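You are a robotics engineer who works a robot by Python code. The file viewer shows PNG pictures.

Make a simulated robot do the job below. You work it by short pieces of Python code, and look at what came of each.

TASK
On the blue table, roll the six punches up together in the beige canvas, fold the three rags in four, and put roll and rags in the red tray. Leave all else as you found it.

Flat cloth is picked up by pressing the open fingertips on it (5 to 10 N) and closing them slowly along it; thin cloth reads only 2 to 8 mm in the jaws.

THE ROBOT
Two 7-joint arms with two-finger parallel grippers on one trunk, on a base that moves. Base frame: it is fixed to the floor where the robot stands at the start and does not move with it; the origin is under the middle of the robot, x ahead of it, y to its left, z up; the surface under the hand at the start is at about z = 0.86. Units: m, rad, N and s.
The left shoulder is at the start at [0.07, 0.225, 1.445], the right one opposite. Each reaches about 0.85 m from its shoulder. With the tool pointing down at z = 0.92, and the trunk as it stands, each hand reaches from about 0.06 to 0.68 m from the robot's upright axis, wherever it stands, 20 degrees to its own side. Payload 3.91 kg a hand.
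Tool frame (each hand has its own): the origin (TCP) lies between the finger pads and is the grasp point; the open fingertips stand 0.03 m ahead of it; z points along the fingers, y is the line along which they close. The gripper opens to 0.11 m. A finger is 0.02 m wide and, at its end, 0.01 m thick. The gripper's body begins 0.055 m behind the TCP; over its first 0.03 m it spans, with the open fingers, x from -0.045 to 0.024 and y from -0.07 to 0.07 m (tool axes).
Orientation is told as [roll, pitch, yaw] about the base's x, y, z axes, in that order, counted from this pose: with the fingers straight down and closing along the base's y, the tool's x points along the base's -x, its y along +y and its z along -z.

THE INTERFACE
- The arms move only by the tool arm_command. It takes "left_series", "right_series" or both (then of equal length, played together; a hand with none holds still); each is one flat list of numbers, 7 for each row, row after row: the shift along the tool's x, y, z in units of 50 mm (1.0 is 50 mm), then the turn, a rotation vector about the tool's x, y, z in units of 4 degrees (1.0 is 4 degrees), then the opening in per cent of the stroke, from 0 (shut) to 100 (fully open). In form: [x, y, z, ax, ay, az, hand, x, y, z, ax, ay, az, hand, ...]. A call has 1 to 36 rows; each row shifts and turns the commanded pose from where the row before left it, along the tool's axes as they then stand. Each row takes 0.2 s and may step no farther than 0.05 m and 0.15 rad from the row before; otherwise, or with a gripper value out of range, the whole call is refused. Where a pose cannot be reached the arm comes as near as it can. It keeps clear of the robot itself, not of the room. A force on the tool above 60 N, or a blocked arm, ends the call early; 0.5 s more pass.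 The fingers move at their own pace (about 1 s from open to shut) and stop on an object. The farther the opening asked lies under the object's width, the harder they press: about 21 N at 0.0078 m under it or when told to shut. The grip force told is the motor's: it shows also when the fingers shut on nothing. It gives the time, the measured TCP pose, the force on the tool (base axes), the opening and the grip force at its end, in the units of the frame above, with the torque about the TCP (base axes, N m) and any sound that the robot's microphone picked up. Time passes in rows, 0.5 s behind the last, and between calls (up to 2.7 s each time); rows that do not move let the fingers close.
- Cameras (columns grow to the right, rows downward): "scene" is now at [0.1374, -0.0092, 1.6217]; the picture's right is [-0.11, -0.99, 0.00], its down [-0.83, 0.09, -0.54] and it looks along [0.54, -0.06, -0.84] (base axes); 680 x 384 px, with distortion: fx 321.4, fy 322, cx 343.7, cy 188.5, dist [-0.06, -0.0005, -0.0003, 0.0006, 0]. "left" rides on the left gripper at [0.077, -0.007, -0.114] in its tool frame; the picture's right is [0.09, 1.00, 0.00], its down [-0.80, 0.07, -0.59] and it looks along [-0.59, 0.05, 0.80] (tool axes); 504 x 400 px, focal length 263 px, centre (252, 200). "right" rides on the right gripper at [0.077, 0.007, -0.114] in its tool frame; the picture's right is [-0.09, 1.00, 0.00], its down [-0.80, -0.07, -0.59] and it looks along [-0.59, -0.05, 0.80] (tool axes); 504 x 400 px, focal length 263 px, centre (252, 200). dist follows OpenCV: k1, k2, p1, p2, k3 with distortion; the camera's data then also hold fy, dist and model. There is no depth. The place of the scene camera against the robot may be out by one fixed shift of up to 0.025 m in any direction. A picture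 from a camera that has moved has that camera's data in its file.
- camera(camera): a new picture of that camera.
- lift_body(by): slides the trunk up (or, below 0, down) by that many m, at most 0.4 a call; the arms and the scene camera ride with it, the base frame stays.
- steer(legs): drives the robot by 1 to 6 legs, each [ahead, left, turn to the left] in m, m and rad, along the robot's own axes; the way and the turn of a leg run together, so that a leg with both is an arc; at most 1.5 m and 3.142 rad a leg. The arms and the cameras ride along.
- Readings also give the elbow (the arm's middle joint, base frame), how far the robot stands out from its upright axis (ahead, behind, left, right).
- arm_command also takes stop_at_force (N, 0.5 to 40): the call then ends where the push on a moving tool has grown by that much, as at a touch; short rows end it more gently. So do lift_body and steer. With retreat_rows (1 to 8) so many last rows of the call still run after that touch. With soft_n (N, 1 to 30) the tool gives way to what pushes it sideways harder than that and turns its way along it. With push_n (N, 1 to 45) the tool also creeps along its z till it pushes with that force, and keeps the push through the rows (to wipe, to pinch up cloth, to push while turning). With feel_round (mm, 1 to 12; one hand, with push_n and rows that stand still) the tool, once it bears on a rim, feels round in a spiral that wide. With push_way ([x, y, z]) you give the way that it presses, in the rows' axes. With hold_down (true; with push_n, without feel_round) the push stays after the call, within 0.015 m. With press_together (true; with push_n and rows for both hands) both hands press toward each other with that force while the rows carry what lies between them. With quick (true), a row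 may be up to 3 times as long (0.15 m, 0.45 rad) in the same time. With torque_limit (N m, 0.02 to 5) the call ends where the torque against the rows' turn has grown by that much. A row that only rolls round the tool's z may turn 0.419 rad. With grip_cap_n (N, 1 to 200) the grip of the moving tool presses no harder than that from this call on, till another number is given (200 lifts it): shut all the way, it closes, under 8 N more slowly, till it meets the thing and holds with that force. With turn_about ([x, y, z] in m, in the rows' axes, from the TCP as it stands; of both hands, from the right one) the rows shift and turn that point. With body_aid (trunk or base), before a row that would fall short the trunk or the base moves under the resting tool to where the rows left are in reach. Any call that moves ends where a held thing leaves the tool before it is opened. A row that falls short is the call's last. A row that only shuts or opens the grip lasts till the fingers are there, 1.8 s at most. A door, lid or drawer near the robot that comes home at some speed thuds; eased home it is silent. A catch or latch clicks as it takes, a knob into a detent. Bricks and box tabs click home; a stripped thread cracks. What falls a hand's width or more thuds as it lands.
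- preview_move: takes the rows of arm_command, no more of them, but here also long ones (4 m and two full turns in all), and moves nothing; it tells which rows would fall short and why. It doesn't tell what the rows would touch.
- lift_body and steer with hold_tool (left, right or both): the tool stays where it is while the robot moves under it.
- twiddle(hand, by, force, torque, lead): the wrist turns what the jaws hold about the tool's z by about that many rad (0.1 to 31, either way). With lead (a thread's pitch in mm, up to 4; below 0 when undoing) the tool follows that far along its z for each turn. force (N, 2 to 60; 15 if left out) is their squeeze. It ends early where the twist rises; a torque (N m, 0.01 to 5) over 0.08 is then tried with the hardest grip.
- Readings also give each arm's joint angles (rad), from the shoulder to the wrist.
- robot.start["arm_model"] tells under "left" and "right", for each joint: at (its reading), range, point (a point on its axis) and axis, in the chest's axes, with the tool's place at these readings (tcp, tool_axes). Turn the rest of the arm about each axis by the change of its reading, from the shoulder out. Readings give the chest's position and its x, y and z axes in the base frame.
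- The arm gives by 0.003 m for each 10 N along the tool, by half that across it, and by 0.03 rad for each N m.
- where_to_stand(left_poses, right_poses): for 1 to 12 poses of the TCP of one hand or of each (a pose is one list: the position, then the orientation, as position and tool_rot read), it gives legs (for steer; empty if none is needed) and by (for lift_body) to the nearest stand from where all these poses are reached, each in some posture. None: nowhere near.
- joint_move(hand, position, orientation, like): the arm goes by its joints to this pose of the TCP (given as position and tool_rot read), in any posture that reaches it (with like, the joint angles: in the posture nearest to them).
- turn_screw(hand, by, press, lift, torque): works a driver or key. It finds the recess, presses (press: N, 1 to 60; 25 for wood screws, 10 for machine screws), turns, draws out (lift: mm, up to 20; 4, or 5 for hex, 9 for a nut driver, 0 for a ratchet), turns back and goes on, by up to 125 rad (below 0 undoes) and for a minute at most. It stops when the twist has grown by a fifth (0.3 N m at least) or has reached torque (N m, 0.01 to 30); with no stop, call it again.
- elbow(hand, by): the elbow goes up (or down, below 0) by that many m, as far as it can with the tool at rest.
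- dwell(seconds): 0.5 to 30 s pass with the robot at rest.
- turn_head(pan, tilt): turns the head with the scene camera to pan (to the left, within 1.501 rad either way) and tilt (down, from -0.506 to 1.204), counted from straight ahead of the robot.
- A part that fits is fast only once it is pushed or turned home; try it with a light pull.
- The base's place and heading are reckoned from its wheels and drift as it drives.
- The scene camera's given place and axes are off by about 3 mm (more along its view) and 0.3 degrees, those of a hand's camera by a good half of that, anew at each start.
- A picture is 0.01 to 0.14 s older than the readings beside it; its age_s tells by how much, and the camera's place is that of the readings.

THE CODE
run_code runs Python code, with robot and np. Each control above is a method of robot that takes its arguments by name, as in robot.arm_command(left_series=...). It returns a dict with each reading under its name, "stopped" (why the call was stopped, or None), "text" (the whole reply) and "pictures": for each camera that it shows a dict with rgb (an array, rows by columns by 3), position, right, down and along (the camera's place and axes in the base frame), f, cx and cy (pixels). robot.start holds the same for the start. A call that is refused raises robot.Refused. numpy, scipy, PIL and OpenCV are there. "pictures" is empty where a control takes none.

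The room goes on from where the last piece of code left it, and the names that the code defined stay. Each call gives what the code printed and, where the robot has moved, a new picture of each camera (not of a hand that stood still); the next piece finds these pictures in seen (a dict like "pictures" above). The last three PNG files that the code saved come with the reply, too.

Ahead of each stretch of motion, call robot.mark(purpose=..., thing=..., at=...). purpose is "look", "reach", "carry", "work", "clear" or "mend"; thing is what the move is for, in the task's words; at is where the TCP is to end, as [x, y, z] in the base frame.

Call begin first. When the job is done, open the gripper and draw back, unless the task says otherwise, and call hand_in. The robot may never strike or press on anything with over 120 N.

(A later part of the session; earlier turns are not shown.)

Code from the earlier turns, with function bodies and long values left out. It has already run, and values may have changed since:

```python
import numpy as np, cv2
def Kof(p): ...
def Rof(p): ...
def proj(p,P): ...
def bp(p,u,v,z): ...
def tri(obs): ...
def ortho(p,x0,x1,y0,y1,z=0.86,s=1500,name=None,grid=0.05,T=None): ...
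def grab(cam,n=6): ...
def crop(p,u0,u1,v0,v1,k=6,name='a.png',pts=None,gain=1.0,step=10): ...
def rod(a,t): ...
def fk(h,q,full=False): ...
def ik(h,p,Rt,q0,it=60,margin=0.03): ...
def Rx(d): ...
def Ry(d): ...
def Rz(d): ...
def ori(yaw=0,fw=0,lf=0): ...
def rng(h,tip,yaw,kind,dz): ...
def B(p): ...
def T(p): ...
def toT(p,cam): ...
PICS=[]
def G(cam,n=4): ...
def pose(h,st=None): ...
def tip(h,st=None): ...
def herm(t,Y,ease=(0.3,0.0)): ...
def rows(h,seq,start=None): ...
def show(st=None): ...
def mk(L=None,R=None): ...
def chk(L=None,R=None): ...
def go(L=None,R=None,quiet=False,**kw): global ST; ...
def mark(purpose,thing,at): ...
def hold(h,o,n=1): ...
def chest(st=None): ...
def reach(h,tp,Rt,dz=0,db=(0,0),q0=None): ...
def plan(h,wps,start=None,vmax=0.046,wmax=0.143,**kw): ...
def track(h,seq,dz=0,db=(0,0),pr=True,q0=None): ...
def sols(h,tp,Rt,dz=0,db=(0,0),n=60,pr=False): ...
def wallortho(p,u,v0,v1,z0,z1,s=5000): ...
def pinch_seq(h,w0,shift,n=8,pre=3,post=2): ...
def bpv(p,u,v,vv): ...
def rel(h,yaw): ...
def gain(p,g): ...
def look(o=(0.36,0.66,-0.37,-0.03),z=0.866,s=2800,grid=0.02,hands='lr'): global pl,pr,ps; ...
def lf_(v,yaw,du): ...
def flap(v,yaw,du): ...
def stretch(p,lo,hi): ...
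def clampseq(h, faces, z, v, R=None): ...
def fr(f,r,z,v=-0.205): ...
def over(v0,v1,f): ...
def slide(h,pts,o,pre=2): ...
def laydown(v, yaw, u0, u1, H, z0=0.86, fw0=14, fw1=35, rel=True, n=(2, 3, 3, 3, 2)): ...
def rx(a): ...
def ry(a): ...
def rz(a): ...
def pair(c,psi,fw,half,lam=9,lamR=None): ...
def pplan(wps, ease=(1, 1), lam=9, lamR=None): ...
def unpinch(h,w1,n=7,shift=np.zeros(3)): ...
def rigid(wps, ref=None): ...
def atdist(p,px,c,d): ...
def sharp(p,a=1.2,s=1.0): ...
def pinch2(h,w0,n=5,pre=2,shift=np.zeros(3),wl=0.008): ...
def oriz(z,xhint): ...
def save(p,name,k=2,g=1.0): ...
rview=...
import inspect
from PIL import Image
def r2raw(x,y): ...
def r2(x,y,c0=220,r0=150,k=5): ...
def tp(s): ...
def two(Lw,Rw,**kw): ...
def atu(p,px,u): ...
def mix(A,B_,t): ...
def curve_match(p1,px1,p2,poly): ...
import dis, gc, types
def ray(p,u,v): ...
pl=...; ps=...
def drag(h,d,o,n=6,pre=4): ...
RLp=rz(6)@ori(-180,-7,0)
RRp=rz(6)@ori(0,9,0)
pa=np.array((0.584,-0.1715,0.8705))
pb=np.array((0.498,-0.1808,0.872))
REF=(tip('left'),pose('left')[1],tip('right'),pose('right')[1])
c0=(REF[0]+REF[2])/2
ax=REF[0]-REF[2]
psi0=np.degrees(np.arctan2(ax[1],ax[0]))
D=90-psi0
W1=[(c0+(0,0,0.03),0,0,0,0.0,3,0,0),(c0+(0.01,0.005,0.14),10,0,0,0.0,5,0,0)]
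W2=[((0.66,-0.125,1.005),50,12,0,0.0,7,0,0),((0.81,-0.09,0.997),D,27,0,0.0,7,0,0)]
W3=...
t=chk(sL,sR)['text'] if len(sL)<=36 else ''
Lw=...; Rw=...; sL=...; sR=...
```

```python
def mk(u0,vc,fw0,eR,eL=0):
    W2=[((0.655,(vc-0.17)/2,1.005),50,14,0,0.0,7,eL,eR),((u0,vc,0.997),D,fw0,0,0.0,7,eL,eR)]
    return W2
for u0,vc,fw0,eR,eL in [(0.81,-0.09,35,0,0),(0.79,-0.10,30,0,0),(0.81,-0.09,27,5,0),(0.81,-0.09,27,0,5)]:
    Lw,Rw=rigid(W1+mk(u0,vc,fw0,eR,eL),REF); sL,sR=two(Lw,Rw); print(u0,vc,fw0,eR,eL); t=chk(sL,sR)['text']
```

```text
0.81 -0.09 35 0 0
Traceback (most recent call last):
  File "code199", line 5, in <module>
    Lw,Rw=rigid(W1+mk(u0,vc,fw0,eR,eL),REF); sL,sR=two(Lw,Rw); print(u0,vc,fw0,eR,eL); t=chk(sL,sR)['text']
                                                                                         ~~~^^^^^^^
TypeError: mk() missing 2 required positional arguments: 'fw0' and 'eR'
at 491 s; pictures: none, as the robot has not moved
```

```python
import io,contextlib
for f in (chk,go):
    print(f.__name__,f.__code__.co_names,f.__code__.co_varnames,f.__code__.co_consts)
s=io.StringIO(); dis.dis(go,file=s); print('\n'.join(l.strip() for l in s.getvalue().split('\n') if l.strip())[:1500])
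s=io.StringIO(); dis.dis(chk,file=s); print('\n'.join(l.strip() for l in s.getvalue().split('\n') if l.strip())[:900])
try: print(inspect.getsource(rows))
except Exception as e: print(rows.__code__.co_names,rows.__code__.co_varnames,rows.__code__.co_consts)
r=rows('left',sL,None); print(r.shape,r[:2])
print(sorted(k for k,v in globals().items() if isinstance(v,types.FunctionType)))
```

```text
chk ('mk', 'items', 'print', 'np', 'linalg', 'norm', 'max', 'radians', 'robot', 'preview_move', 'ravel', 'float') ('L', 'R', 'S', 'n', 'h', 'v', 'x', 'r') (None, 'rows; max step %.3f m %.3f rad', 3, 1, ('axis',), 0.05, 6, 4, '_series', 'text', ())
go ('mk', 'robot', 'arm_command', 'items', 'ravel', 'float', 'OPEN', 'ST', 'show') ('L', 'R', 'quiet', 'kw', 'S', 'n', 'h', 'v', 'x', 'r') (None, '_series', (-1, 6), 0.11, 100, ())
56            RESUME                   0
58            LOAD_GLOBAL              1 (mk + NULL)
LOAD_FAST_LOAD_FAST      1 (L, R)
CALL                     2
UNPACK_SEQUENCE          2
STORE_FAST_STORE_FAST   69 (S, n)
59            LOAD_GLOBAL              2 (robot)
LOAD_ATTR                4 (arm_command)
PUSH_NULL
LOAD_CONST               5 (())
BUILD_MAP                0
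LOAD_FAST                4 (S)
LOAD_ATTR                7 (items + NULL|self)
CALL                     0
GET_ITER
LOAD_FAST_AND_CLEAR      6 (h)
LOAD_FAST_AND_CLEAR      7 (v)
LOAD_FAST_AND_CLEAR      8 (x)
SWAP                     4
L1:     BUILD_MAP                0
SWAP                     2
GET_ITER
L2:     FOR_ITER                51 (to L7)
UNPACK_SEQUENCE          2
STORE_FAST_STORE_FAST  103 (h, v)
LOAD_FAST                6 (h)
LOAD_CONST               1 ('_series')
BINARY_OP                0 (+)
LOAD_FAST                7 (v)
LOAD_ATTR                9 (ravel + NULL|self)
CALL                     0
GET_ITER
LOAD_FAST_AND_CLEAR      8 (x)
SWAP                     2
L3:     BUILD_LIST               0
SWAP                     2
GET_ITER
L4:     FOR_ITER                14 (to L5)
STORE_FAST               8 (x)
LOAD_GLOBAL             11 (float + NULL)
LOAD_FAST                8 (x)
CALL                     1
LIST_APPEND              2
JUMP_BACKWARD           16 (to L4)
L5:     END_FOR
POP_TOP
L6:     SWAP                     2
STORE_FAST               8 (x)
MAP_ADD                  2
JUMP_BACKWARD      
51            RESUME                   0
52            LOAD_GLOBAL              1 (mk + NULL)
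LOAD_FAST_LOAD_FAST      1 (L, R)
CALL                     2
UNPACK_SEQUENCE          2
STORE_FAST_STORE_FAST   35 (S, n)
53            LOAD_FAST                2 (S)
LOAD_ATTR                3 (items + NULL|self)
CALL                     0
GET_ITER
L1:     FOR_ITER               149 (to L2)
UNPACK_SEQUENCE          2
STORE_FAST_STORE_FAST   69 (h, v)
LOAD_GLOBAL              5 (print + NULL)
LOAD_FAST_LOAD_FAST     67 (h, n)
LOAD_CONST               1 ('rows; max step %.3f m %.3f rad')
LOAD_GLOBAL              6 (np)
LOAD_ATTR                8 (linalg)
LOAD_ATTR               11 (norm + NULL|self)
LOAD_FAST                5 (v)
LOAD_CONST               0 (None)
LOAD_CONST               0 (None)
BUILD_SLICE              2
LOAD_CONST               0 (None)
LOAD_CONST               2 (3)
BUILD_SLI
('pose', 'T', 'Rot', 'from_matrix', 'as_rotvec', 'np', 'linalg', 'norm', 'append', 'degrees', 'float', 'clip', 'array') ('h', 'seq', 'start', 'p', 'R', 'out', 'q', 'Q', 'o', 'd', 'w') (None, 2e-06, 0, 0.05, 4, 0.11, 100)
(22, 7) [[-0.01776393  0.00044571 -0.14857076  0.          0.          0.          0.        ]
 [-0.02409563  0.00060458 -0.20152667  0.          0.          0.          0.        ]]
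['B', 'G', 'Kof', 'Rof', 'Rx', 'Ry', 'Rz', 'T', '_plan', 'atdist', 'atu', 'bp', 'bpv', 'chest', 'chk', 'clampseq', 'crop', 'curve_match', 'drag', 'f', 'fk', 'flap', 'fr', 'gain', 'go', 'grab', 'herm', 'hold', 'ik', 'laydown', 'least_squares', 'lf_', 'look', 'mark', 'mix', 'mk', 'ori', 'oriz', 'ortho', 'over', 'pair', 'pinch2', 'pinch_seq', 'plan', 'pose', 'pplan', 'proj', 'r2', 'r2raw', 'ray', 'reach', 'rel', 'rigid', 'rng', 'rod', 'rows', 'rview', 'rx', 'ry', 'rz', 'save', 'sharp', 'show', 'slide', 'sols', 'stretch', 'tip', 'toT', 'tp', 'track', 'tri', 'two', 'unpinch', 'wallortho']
at 491 s; pictures: none, as the robot has not moved
```

```python
def mk(L,R):
    n=max(len(s) for s in (L,R) if s is not None); S={}
    for h,s in (('left',L),('right',R)):
        if s is not None: S[h]=rows(h,list(s)+[s[-1]]*(n-len(s)),None)
    return S,n
def path2(u0,vc,fw0,eR,eL=0):
    return [((0.655,(vc-0.17)/2,1.005),50,14,0,0.0,7,eL,eR),((u0,vc,0.997),D,fw0,0,0.0,7,eL,eR)]
for u0,vc,fw0,eR,eL in [(0.81,-0.09,35,0,0),(0.79,-0.10,30,0,0),(0.81,-0.09,27,5,0),(0.81,-0.09,27,0,5)]:
    Lw,Rw=rigid(W1+path2(u0,vc,fw0,eR,eL),REF); sL,sR=two(Lw,Rw); print(u0,vc,fw0,eR,eL); t=chk(sL,sR)['text']
```

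```text
0.81 -0.09 35 0 0
left 22 rows; max step 0.029 m 0.123 rad
right 22 rows; max step 0.030 m 0.123 rad
right hand would fall short: row 21 (row 21: the arm would meet the robot's body; short by 0.01 m and 0.035 rad; the last pose is in reach with the trunk moved by -0.1 m; with body_aid the robot looks for a place from which the rows are in reach)
0.79 -0.1 30 0 0
left 22 rows; max step 0.029 m 0.123 rad
right 22 rows; max step 0.029 m 0.123 rad
every row is in reach
0.81 -0.09 27 5 0
left 22 rows; max step 0.029 m 0.123 rad
right 22 rows; max step 0.031 m 0.126 rad
every row is in reach
0.81 -0.09 27 0 5
left 22 rows; max step 0.029 m 0.122 rad
right 22 rows; max step 0.030 m 0.123 rad
right hand would fall short: row 20 (row 20: the arm would meet the robot's body; short by 0.017 m and 0.052 rad; the last pose is in reach with the trunk moved by -0.15 m; with body_aid the robot looks for a place from which the rows are in reach)
at 491 s; pictures: scene
```

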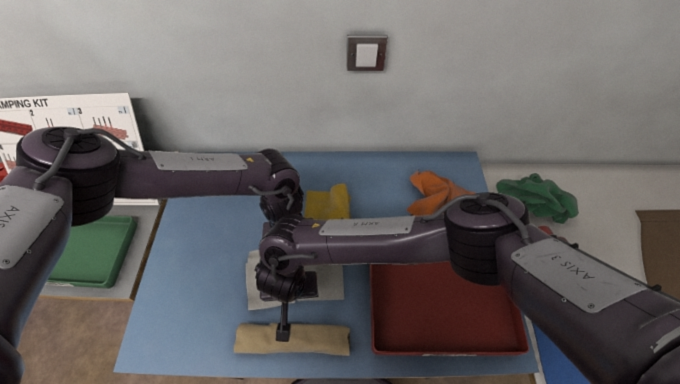

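```python
W2=path2(0.803,-0.10,27,3)
W3=[((0.778,-0.10,0.978),D,29,0,0.0,3,0,3),((0.746,-0.10,0.955),D,31,0,0.0,3,0,3),((0.715,-0.10,0.922),D,33,0,0.0,3,0,2),((0.692,-0.10,0.892),D,35,0,0.0,3,0,1),((0.68,-0.10,0.877),D,35,0,0.0,2,0,0)]
Lw,Rw=rigid(W1+W2+W3,REF); sL,sR=two(Lw,Rw); t=chk(sL,sR)['text']
if 'short' not in t:
    Lw,Rw=rigid(W1+W2,REF); sL,sR=two(Lw,Rw)
    mark('work','fold the white rag a second time',(0.803,-0.10,0.997))
    go(sL,sR)
    look((0.60,0.93,-0.32,0.06),z=0.864,s=2400)
    c=proj(ps,np.array((0.81,-0.09,0.93))).astype(int); crop(ps,c[0]-50,c[0]+50,c[1]-40,c[1]+40,k=9,name='o.png',gain=1.3)
```

```text
left 36 rows; max step 0.029 m 0.123 rad
right 36 rows; max step 0.032 m 0.125 rad
every row is in reach
left tip [ 0.8026 -0.0558  0.9923] z [ 0.453 -0.115 -0.884] x [ 0.024  0.993 -0.117] open 0.0039 gf 7.7 F [-1.3 -2.6 -3.1] q [ 1.22  0.74 -1.65  1.29 -0.7  -0.27  0.43]
right tip [ 0.8039 -0.1392  0.9911] z [ 0.432  0.212 -0.877] x [ 0.116 -0.977 -0.179] open 0.0044 gf 21.4 F [ 1.8 -0.1  0.5] q [ 0.96 -0.24 -1.03  0.57 -0.58 -0.74 -0.08]
t 497.5 stopped None chest [ 0.16  -0.286  1.444] {"left joints allow a turn about the tool's z of": [3.84, -4.887], "right joints allow a turn about the tool's z of": [0.873, -2.443], 'stops so far': 2}
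at 499 s; pictures: scene, right, left, l.png, r.png, o.png
```

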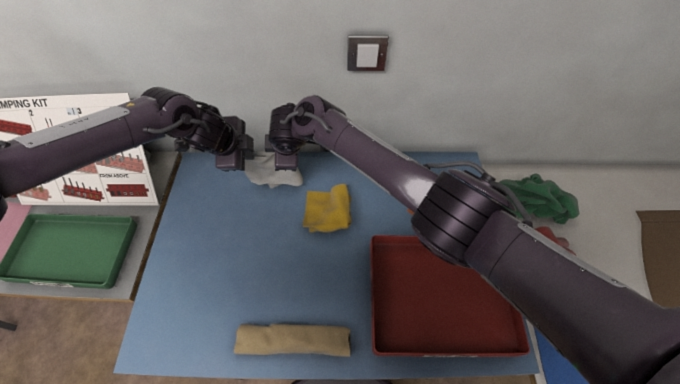

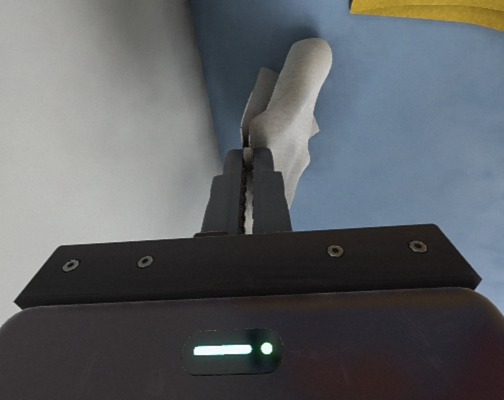

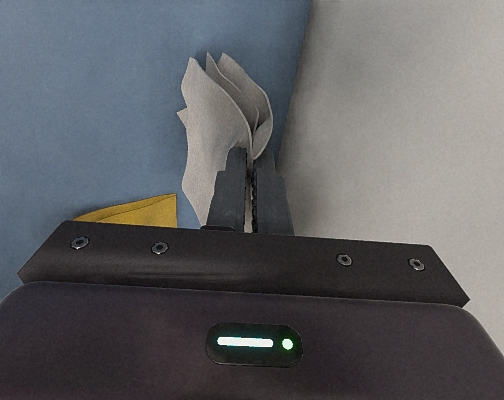

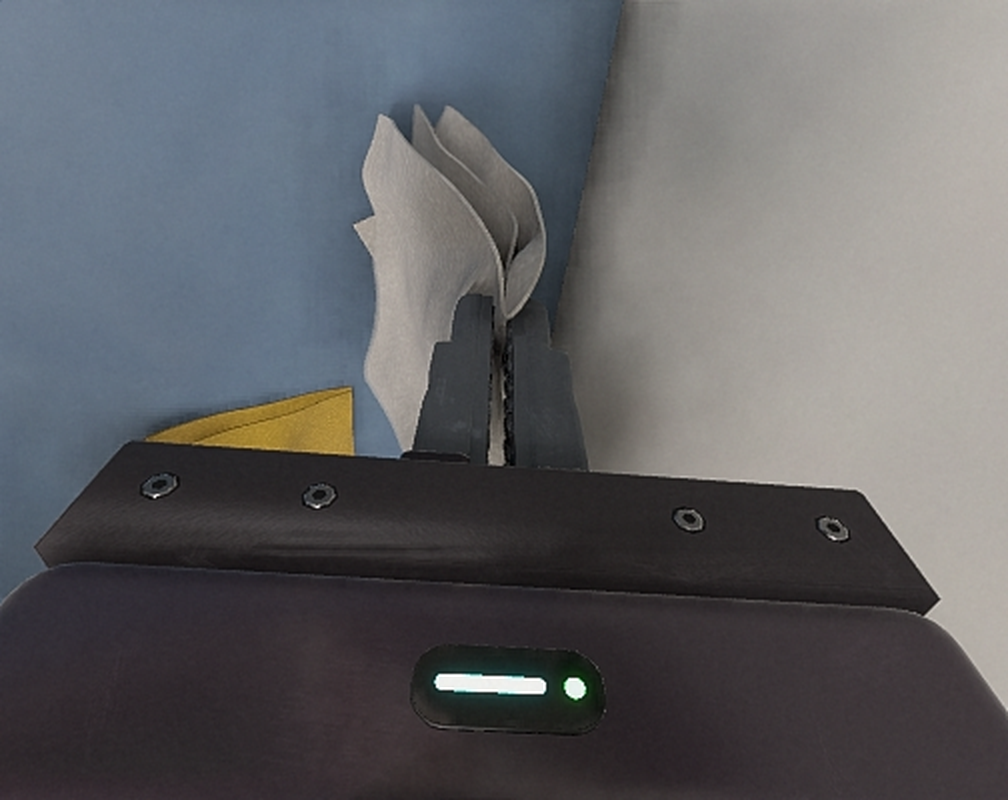

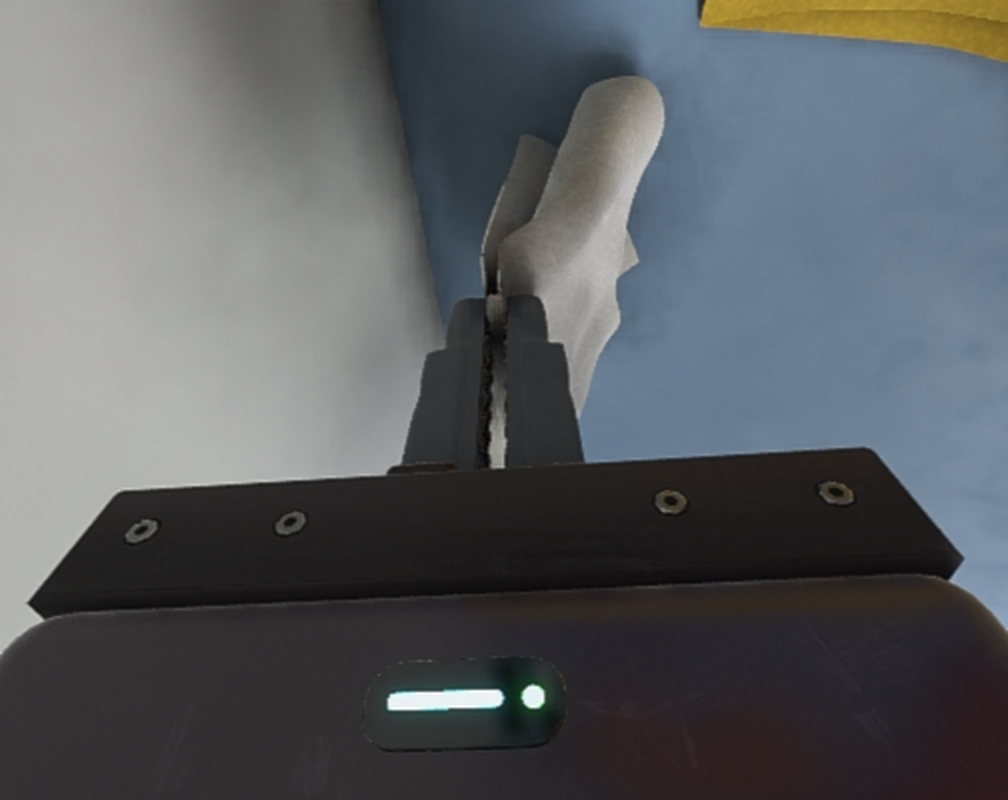

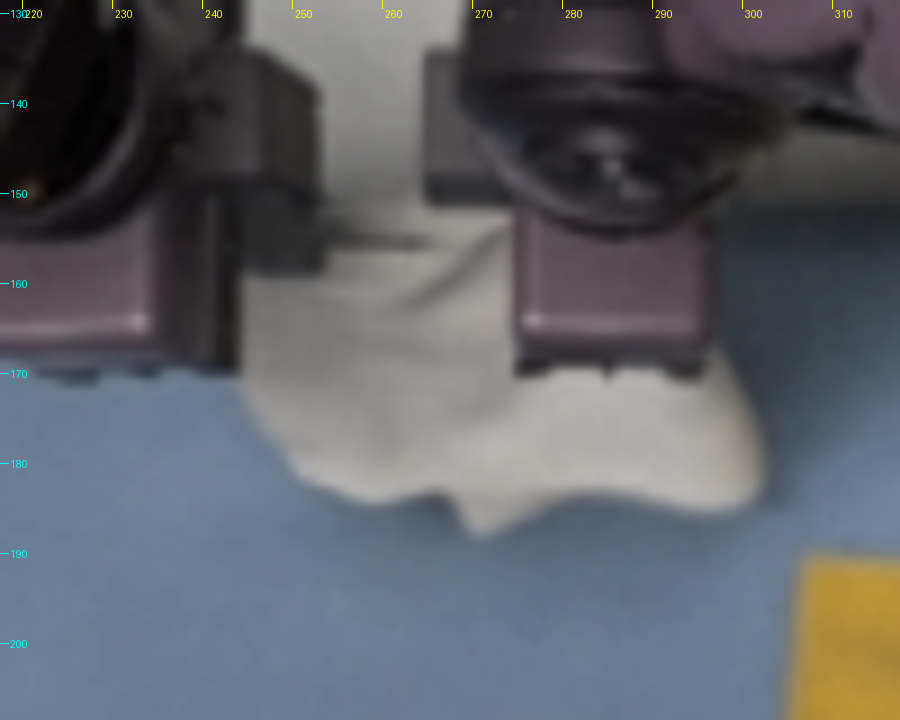

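```python
pl=G('left',8); pr=G('right',8); ps=G('scene',8)
for obs in [[(ps,271,188),(pl,177,113),(pr,319,131)],[(ps,251,181),(pl,191,57)],[(ps,299,185),(pr,318,39)],[(ps,259,184),(pl,181,87)]]:
    P,res=tri(obs); print(P.round(3),np.round(res,1).tolist())
crop(pl,165,290,40,200,k=7,name='l.png',gain=1.45); crop(pr,230,345,25,200,k=6,name='r.png',gain=1.45)
```

```text
[ 0.791 -0.085  0.866] [[-0.6, 0.7], [2.8, 1.5], [0.7, -0.5]]
[ 0.801 -0.031  0.883] [[-0.6, 0.9], [3.4, 2.4]]
[ 0.804 -0.165  0.863] [[0.5, 0.3], [-1.1, 2.2]]
[ 0.792 -0.054  0.882] [[-0.6, 1.0], [3.3, 2.1]]
at 499 s; pictures: l.png, r.png
```

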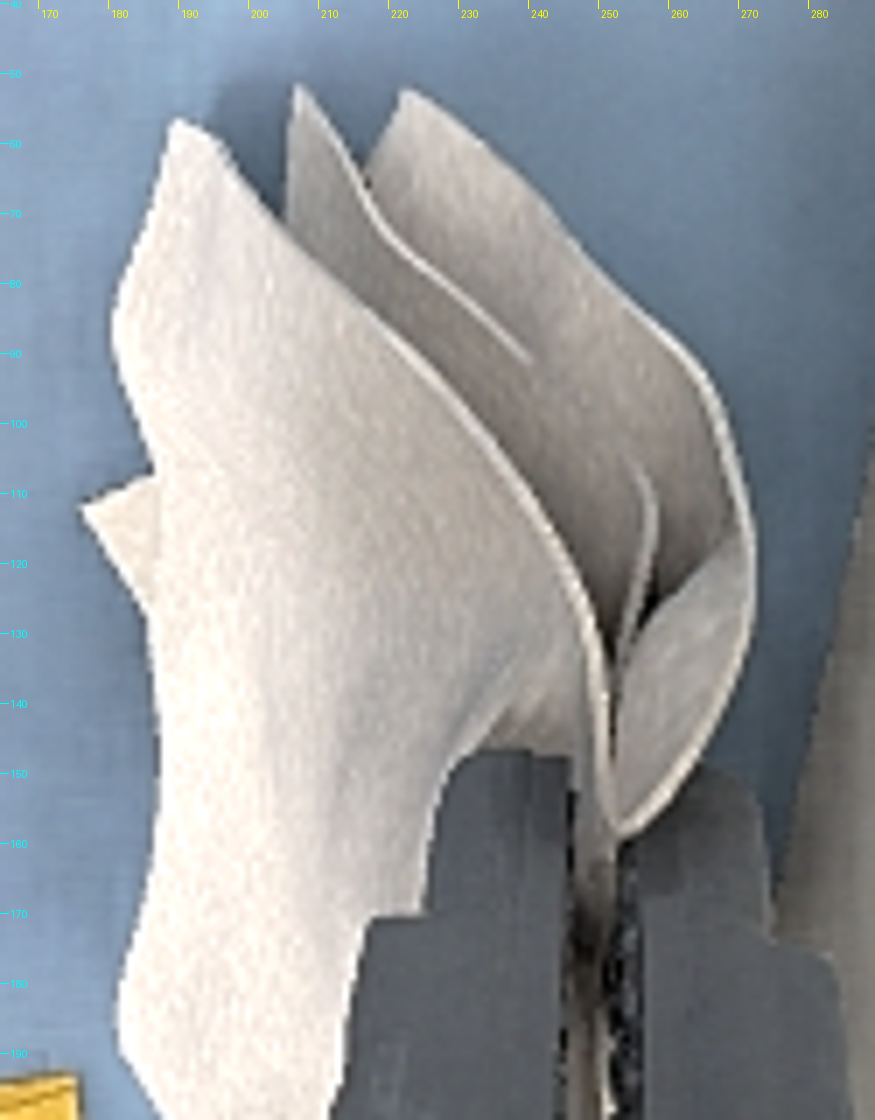

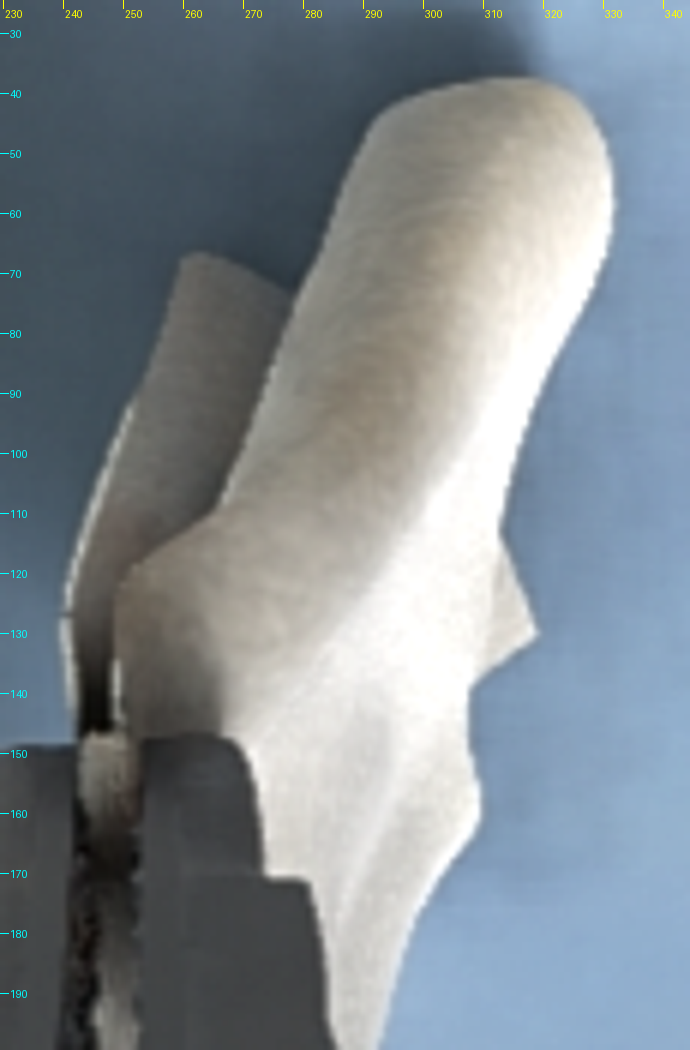

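```python
W3=[((0.778,-0.10,0.982),D,29,0,0.0,3,0,3),((0.744,-0.10,0.958),D,31,0,0.0,3,0,3),((0.713,-0.10,0.924),D,33,0,0.0,3,0,2),((0.690,-0.10,0.892),D,35,0,0.0,3,0,1),((0.678,-0.10,0.877),D,35,0,0.0,2,0,0)]
Lw,Rw=rigid(W3,REF); sL,sR=two(Lw,Rw); t=chk(sL,sR)['text']
if 'short' not in t:
    mark('work','lay the folded white rag down',(0.678,-0.10,0.877))
    go(sL,sR)
    look((0.60,0.93,-0.32,0.06),z=0.864,s=2400)
```

```text
left 14 rows; max step 0.016 m 0.014 rad
right 14 rows; max step 0.016 m 0.014 rad
every row is in reach
left tip [ 0.6772 -0.0583  0.8771] z [ 0.574 -0.122 -0.809] x [ 0.047  0.992 -0.117] open 0.0039 gf 8.4 F [ 1.  -2.1  0.4] q [ 0.92  0.88 -1.85  1.53 -0.06 -0.49  0.24]
right tip [ 0.6761 -0.1441  0.8774] z [ 0.556  0.159 -0.816] x [ 0.11  -0.987 -0.117] open 0.0044 gf 21.4 F [2.2 0.4 1. ] q [ 0.69 -0.06 -1.5   0.96 -0.14 -0.86  0.03]
t 501.9 stopped None chest [ 0.158 -0.285  1.443] {"left joints allow a turn about the tool's z of": [2.967, -2.967], "right joints allow a turn about the tool's z of": [1.047, -2.269], 'stops so far': 2}
at 502 s; pictures: scene, right, left, o.png, l.png, r.png
```

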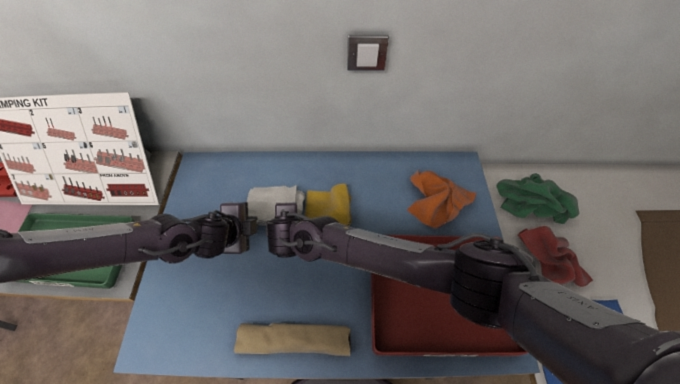

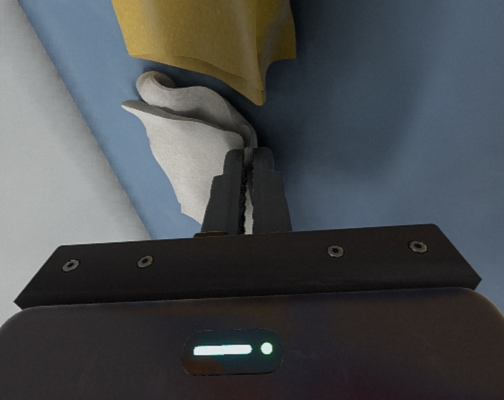

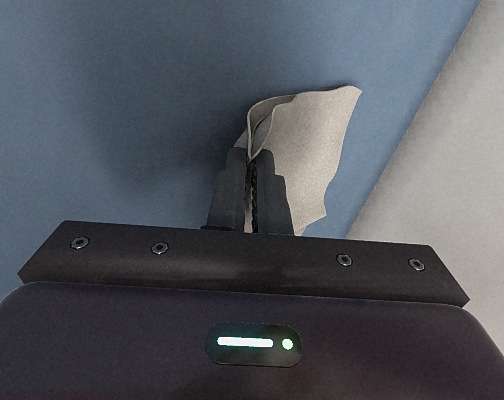

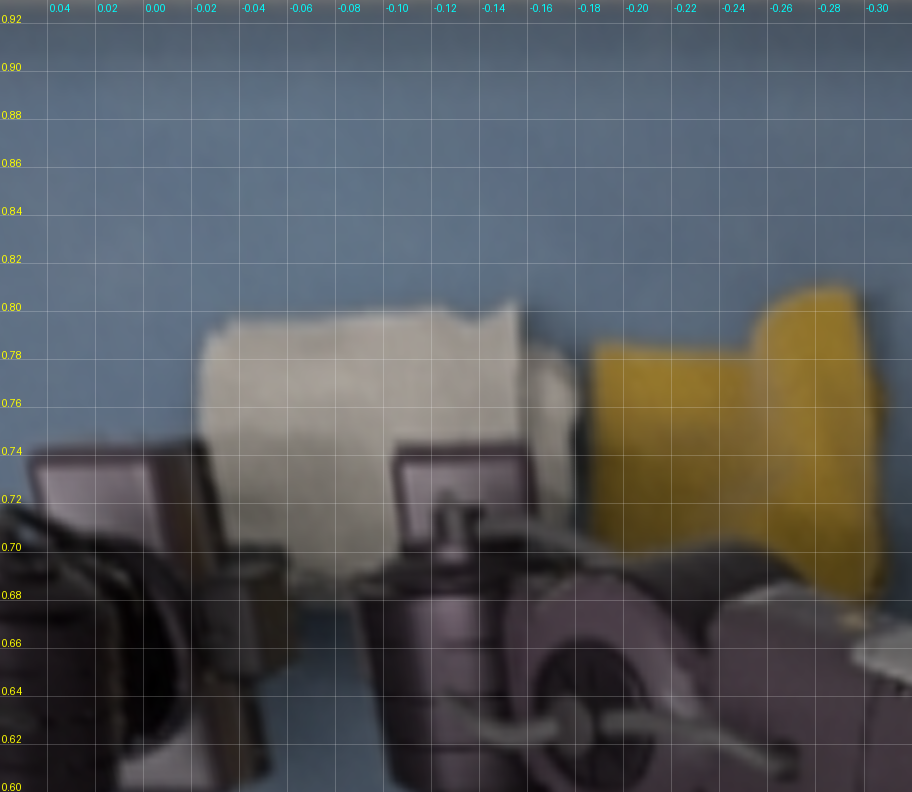

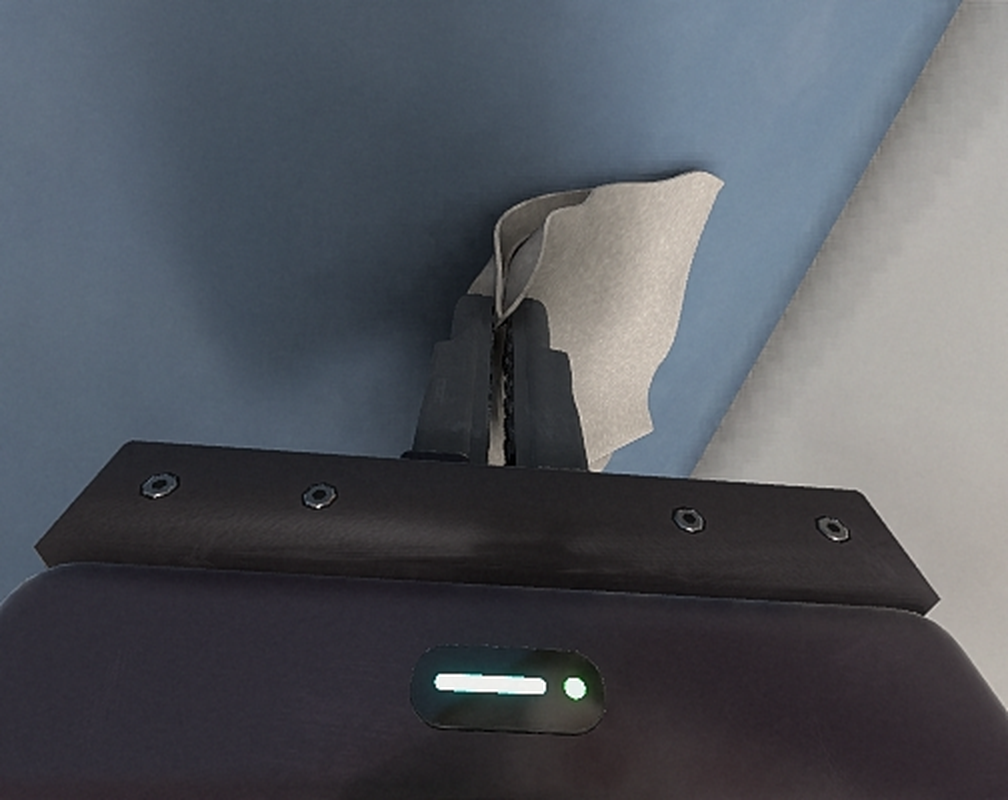

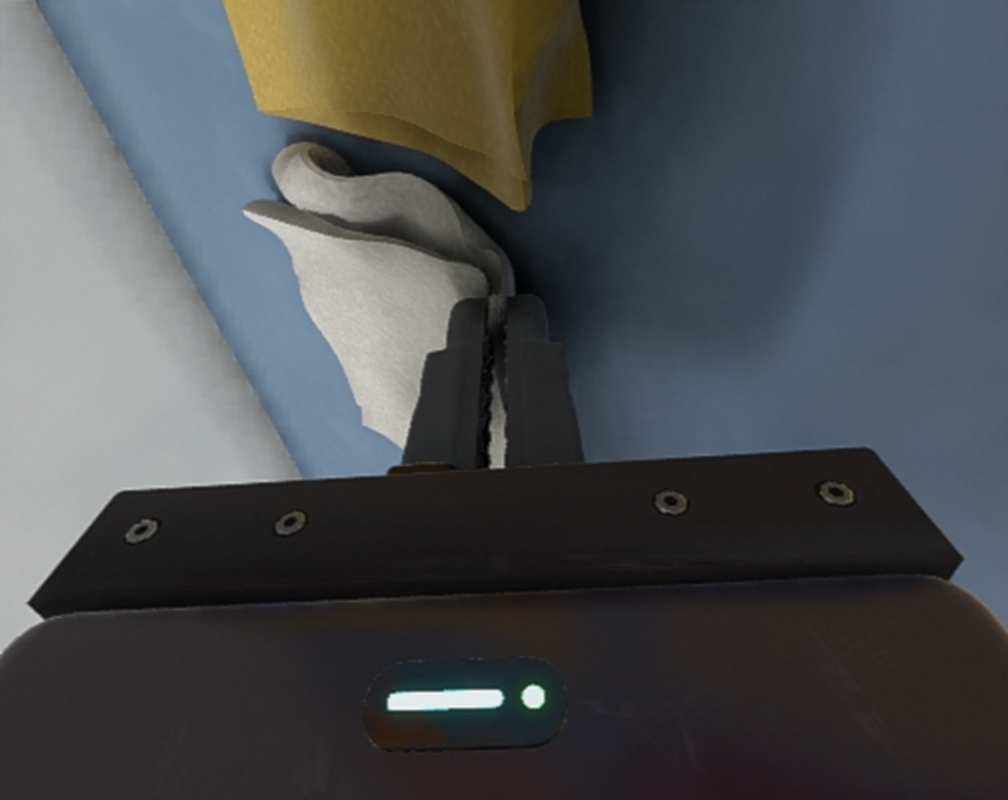

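```python
W4=[((0.677,-0.10,0.879),D,35,0,0.02,3,0,0),((0.657,-0.10,0.893),D,35,0.005,0.022,2,0,0),((0.625,-0.12,0.95),D,28,0.07,0.04,4,0,4)]
Lw,Rw=rigid(W4,REF); sL,sR=two(Lw,Rw); t=chk(sL,sR)['text']
if 'short' not in t:
    mark('clear','folded white rag',(0.625,-0.12,0.95))
    go(sL,sR)
    look((0.60,0.93,-0.32,0.06),z=0.864,s=2400,hands='')
    W=np.array((0.75,-0.55,0.88)); 
    for i,p in enumerate(PICS):
        if p['cam']!='scene' and p['t']>300:
            q=proj(p,W); d=(W-p['position'])@p['along']
            if d>0 and 30<q[0]<470 and 20<q[1]<215: print(i,p['cam'],round(p['t']),q.round().tolist(),round(float(d),2),p['position'].round(2).tolist())
    crop(ps,400,485,165,235,k=11,name='s.png',gain=1.5)
```

```text
left 9 rows; max step 0.020 m 0.041 rad
right 9 rows; max step 0.026 m 0.047 rad
every row is in reach
left tip [ 0.6246 -0.0433  0.9512] z [ 0.477 -0.12  -0.871] x [ 0.033  0.992 -0.119] open 0.0396 gf 0.1 F [ 0.5 -1.2 -3.2] q [ 1.02  1.14 -1.77  1.88 -0.37 -0.55  0.36]
right tip [ 0.626  -0.1968  0.9492] z [ 0.451  0.234 -0.862] x [ 0.135 -0.972 -0.193] open 0.0406 gf 0.1 F [ 1.6 -1.   1.2] q [ 0.58  0.26 -1.25  1.52 -0.48 -1.02  0.12]
t 504.7 stopped None chest [ 0.157 -0.286  1.443] {"left joints allow a turn about the tool's z of": [3.665, -2.793], "right joints allow a turn about the tool's z of": [2.618, -4.712], 'stops so far': 2}
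207 left 352 [126.0, 212.0] 0.66 [0.54, 0.02, 1.29]
208 left 352 [126.0, 212.0] 0.66 [0.54, 0.02, 1.29]
233 left 386 [253.0, 84.0] 0.63 [0.67, 0.02, 1.26]
239 left 398 [433.0, 206.0] 0.53 [0.56, 0.05, 0.99]
at 505 s; pictures: scene, right, left, o.png, s.png
```

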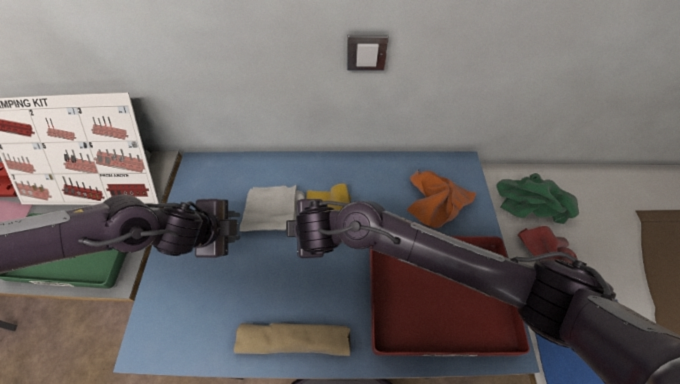

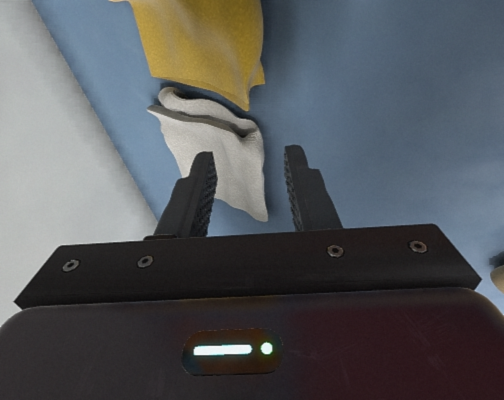

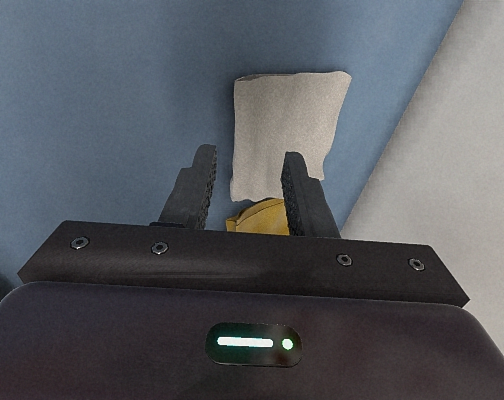

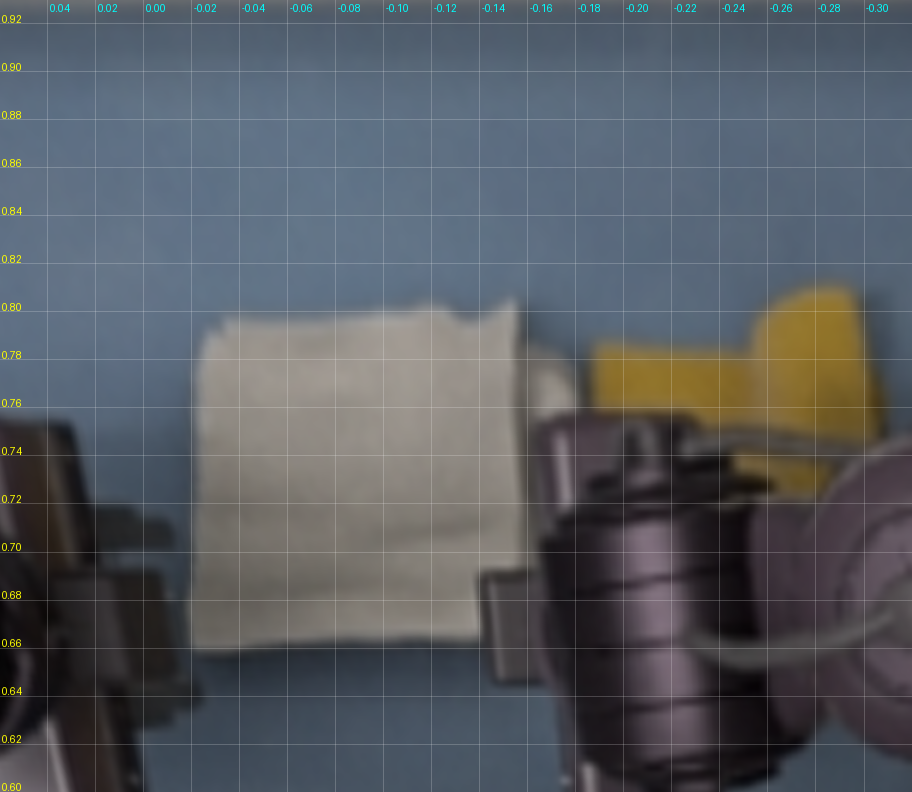

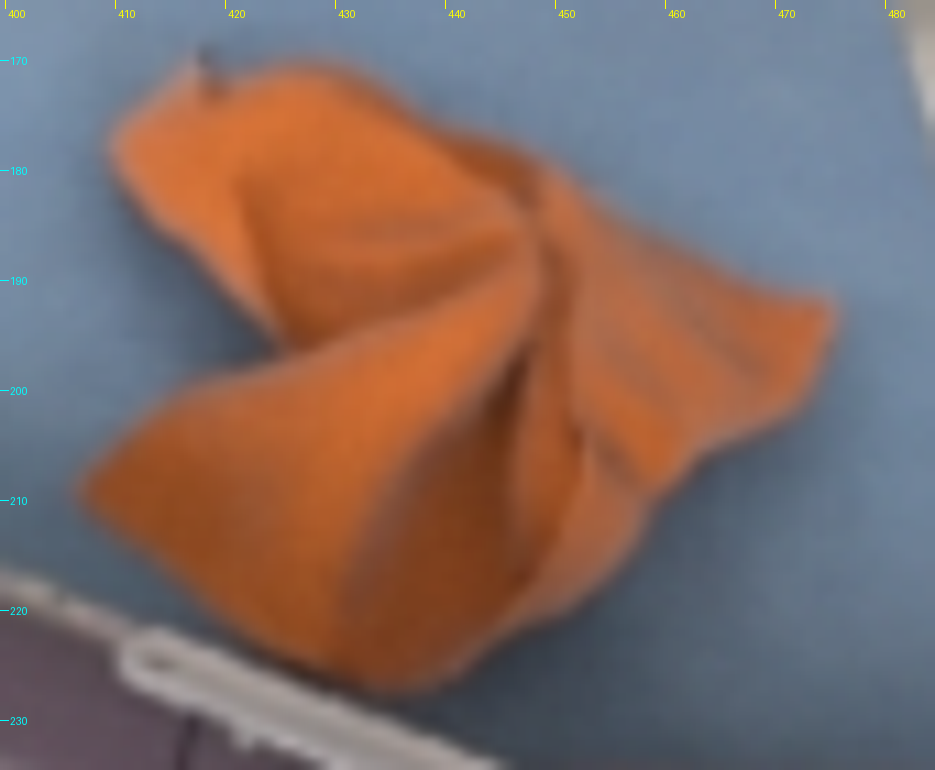

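```python
LA=oriz((0.1,-0.97,-0.2),(0,0,-1))
Lw=[((0.61,-0.07,1.0),mix(pose('left')[1],LA,0.5),0.04,7),((0.59,-0.10,1.05),LA,0.04,8)]
Rw=[((0.66,-0.37,1.0),ori(48,28,5),0.04,7),((0.72,-0.52,0.975),ori(0,28,0),0.04,8)]
sL,sR=two(Lw,Rw); _=track('left',sL); b=track('right',sR); t=chk(sL,sR)['text']
if 'short' not in t and b[:,5].min()>-1.6:
    mark('reach','corner of the orange rag',(0.72,-0.52,0.975))
    go(sL,sR)
    ps=G('scene',4); pl=G('left',4); pr=G('right',6)
    Image.fromarray(np.clip(pr['rgb'][::-1,::-1]*1.3,0,255).astype(np.uint8)).resize((1260,1000),Image.LANCZOS).save('r.png')
```

```text
left min J6 -0.42 max err 0.0 last [ 0.82  1.14 -1.6   1.45 -0.13  1.05  0.69  0.01]
right min J6 -1.22 max err 0.0 last [ 0.11  0.32 -0.14  1.62 -0.59 -1.12  0.79  0.  ]
left 15 rows; max step 0.007 m 0.097 rad
right 15 rows; max step 0.029 m 0.122 rad
every row is in reach
left tip [ 0.5911 -0.1008  1.0499] z [ 0.101 -0.974 -0.201] x [-0.026  0.2   -0.98 ] open 0.0396 gf 0.1 F [-3.7 -3.2 -0.6] q [ 0.81  1.15 -1.59  1.46 -0.13  1.04  0.69]
right tip [ 0.719  -0.5213  0.9747] z [ 0.47   0.001 -0.883] x [-0.883  0.008 -0.47 ] open 0.0406 gf 0.1 F [ 1.4 -0.7  0.7] q [ 0.09  0.31 -0.12  1.64 -0.57 -1.13  0.77]
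t 508.1 stopped None chest [ 0.157 -0.287  1.444] {"left joints allow a turn about the tool's z of": [4.363, -3.142], "right joints allow a turn about the tool's z of": [2.094, -5.585], 'stops so far': 2}
at 508 s; pictures: scene, right, left, r.png
```

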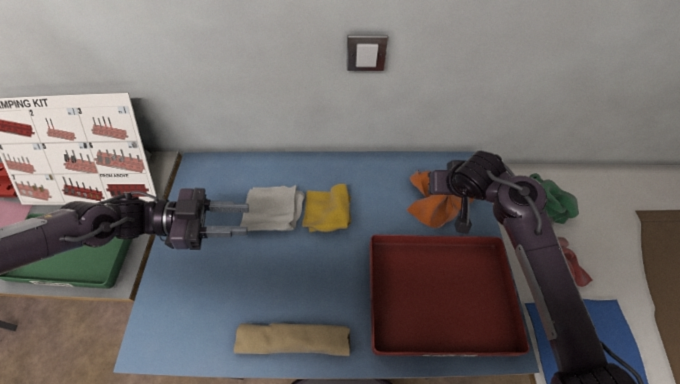

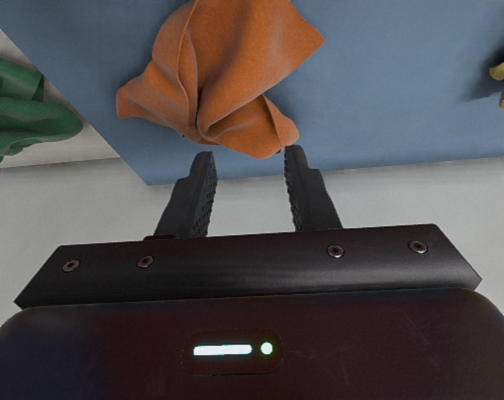

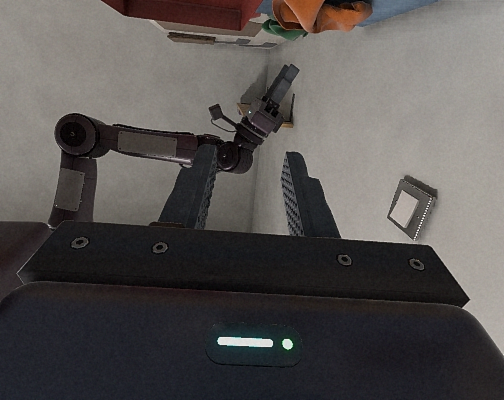

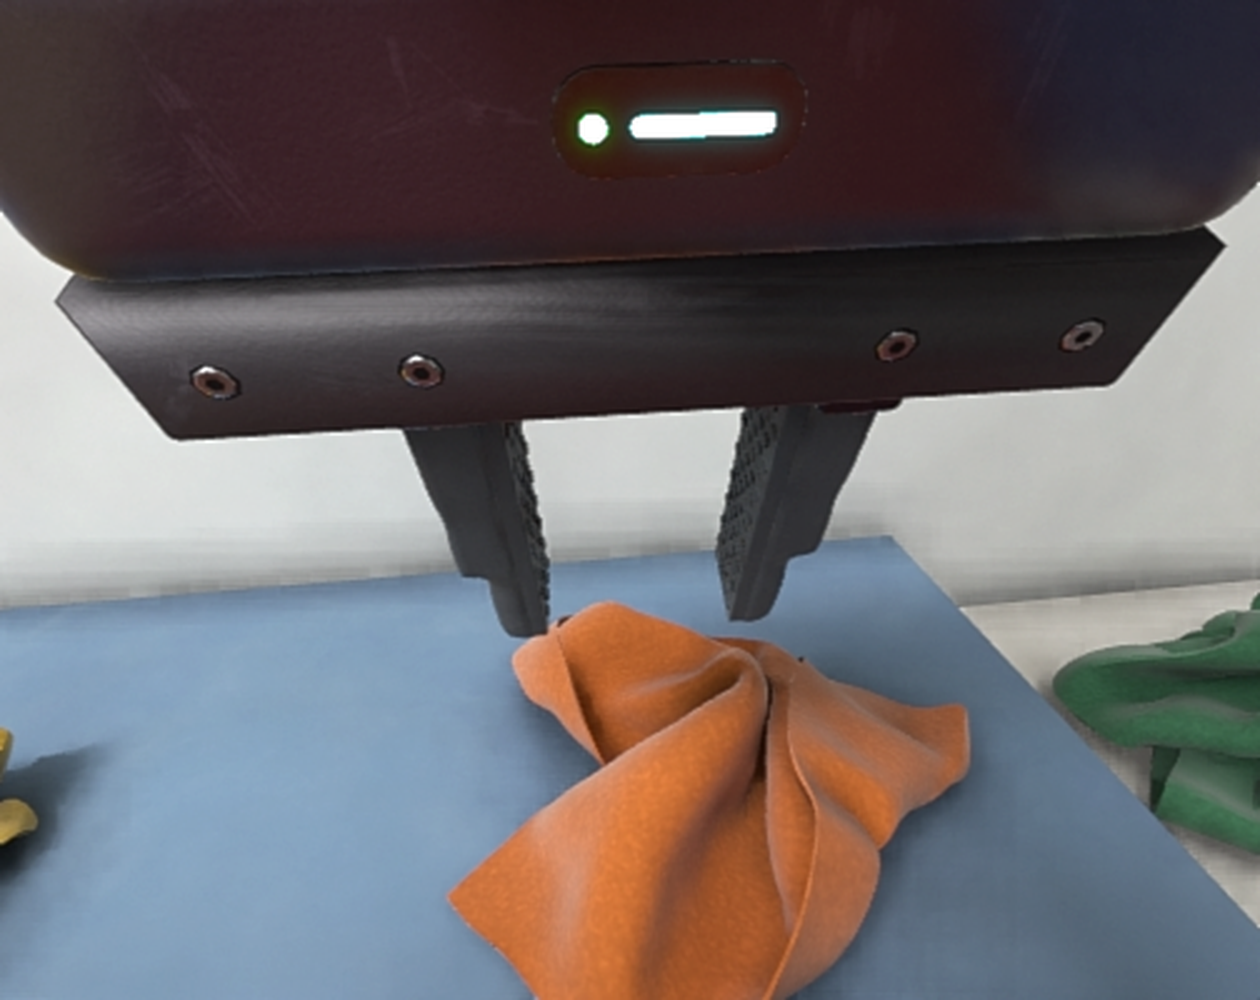

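```python
pr=G('right',10)
rview(pr,g=1.6,c=(270,400),r=(235,365),k=8,name='r.png')
rview(pr,g=1.6,c=(165,275),r=(230,400),k=6,name='a.png')
crop(PICS[233],200,290,52,125,k=12,name='b.png',gain=1.4)
```

```text
at 508 s; pictures: r.png, a.png, b.png
```

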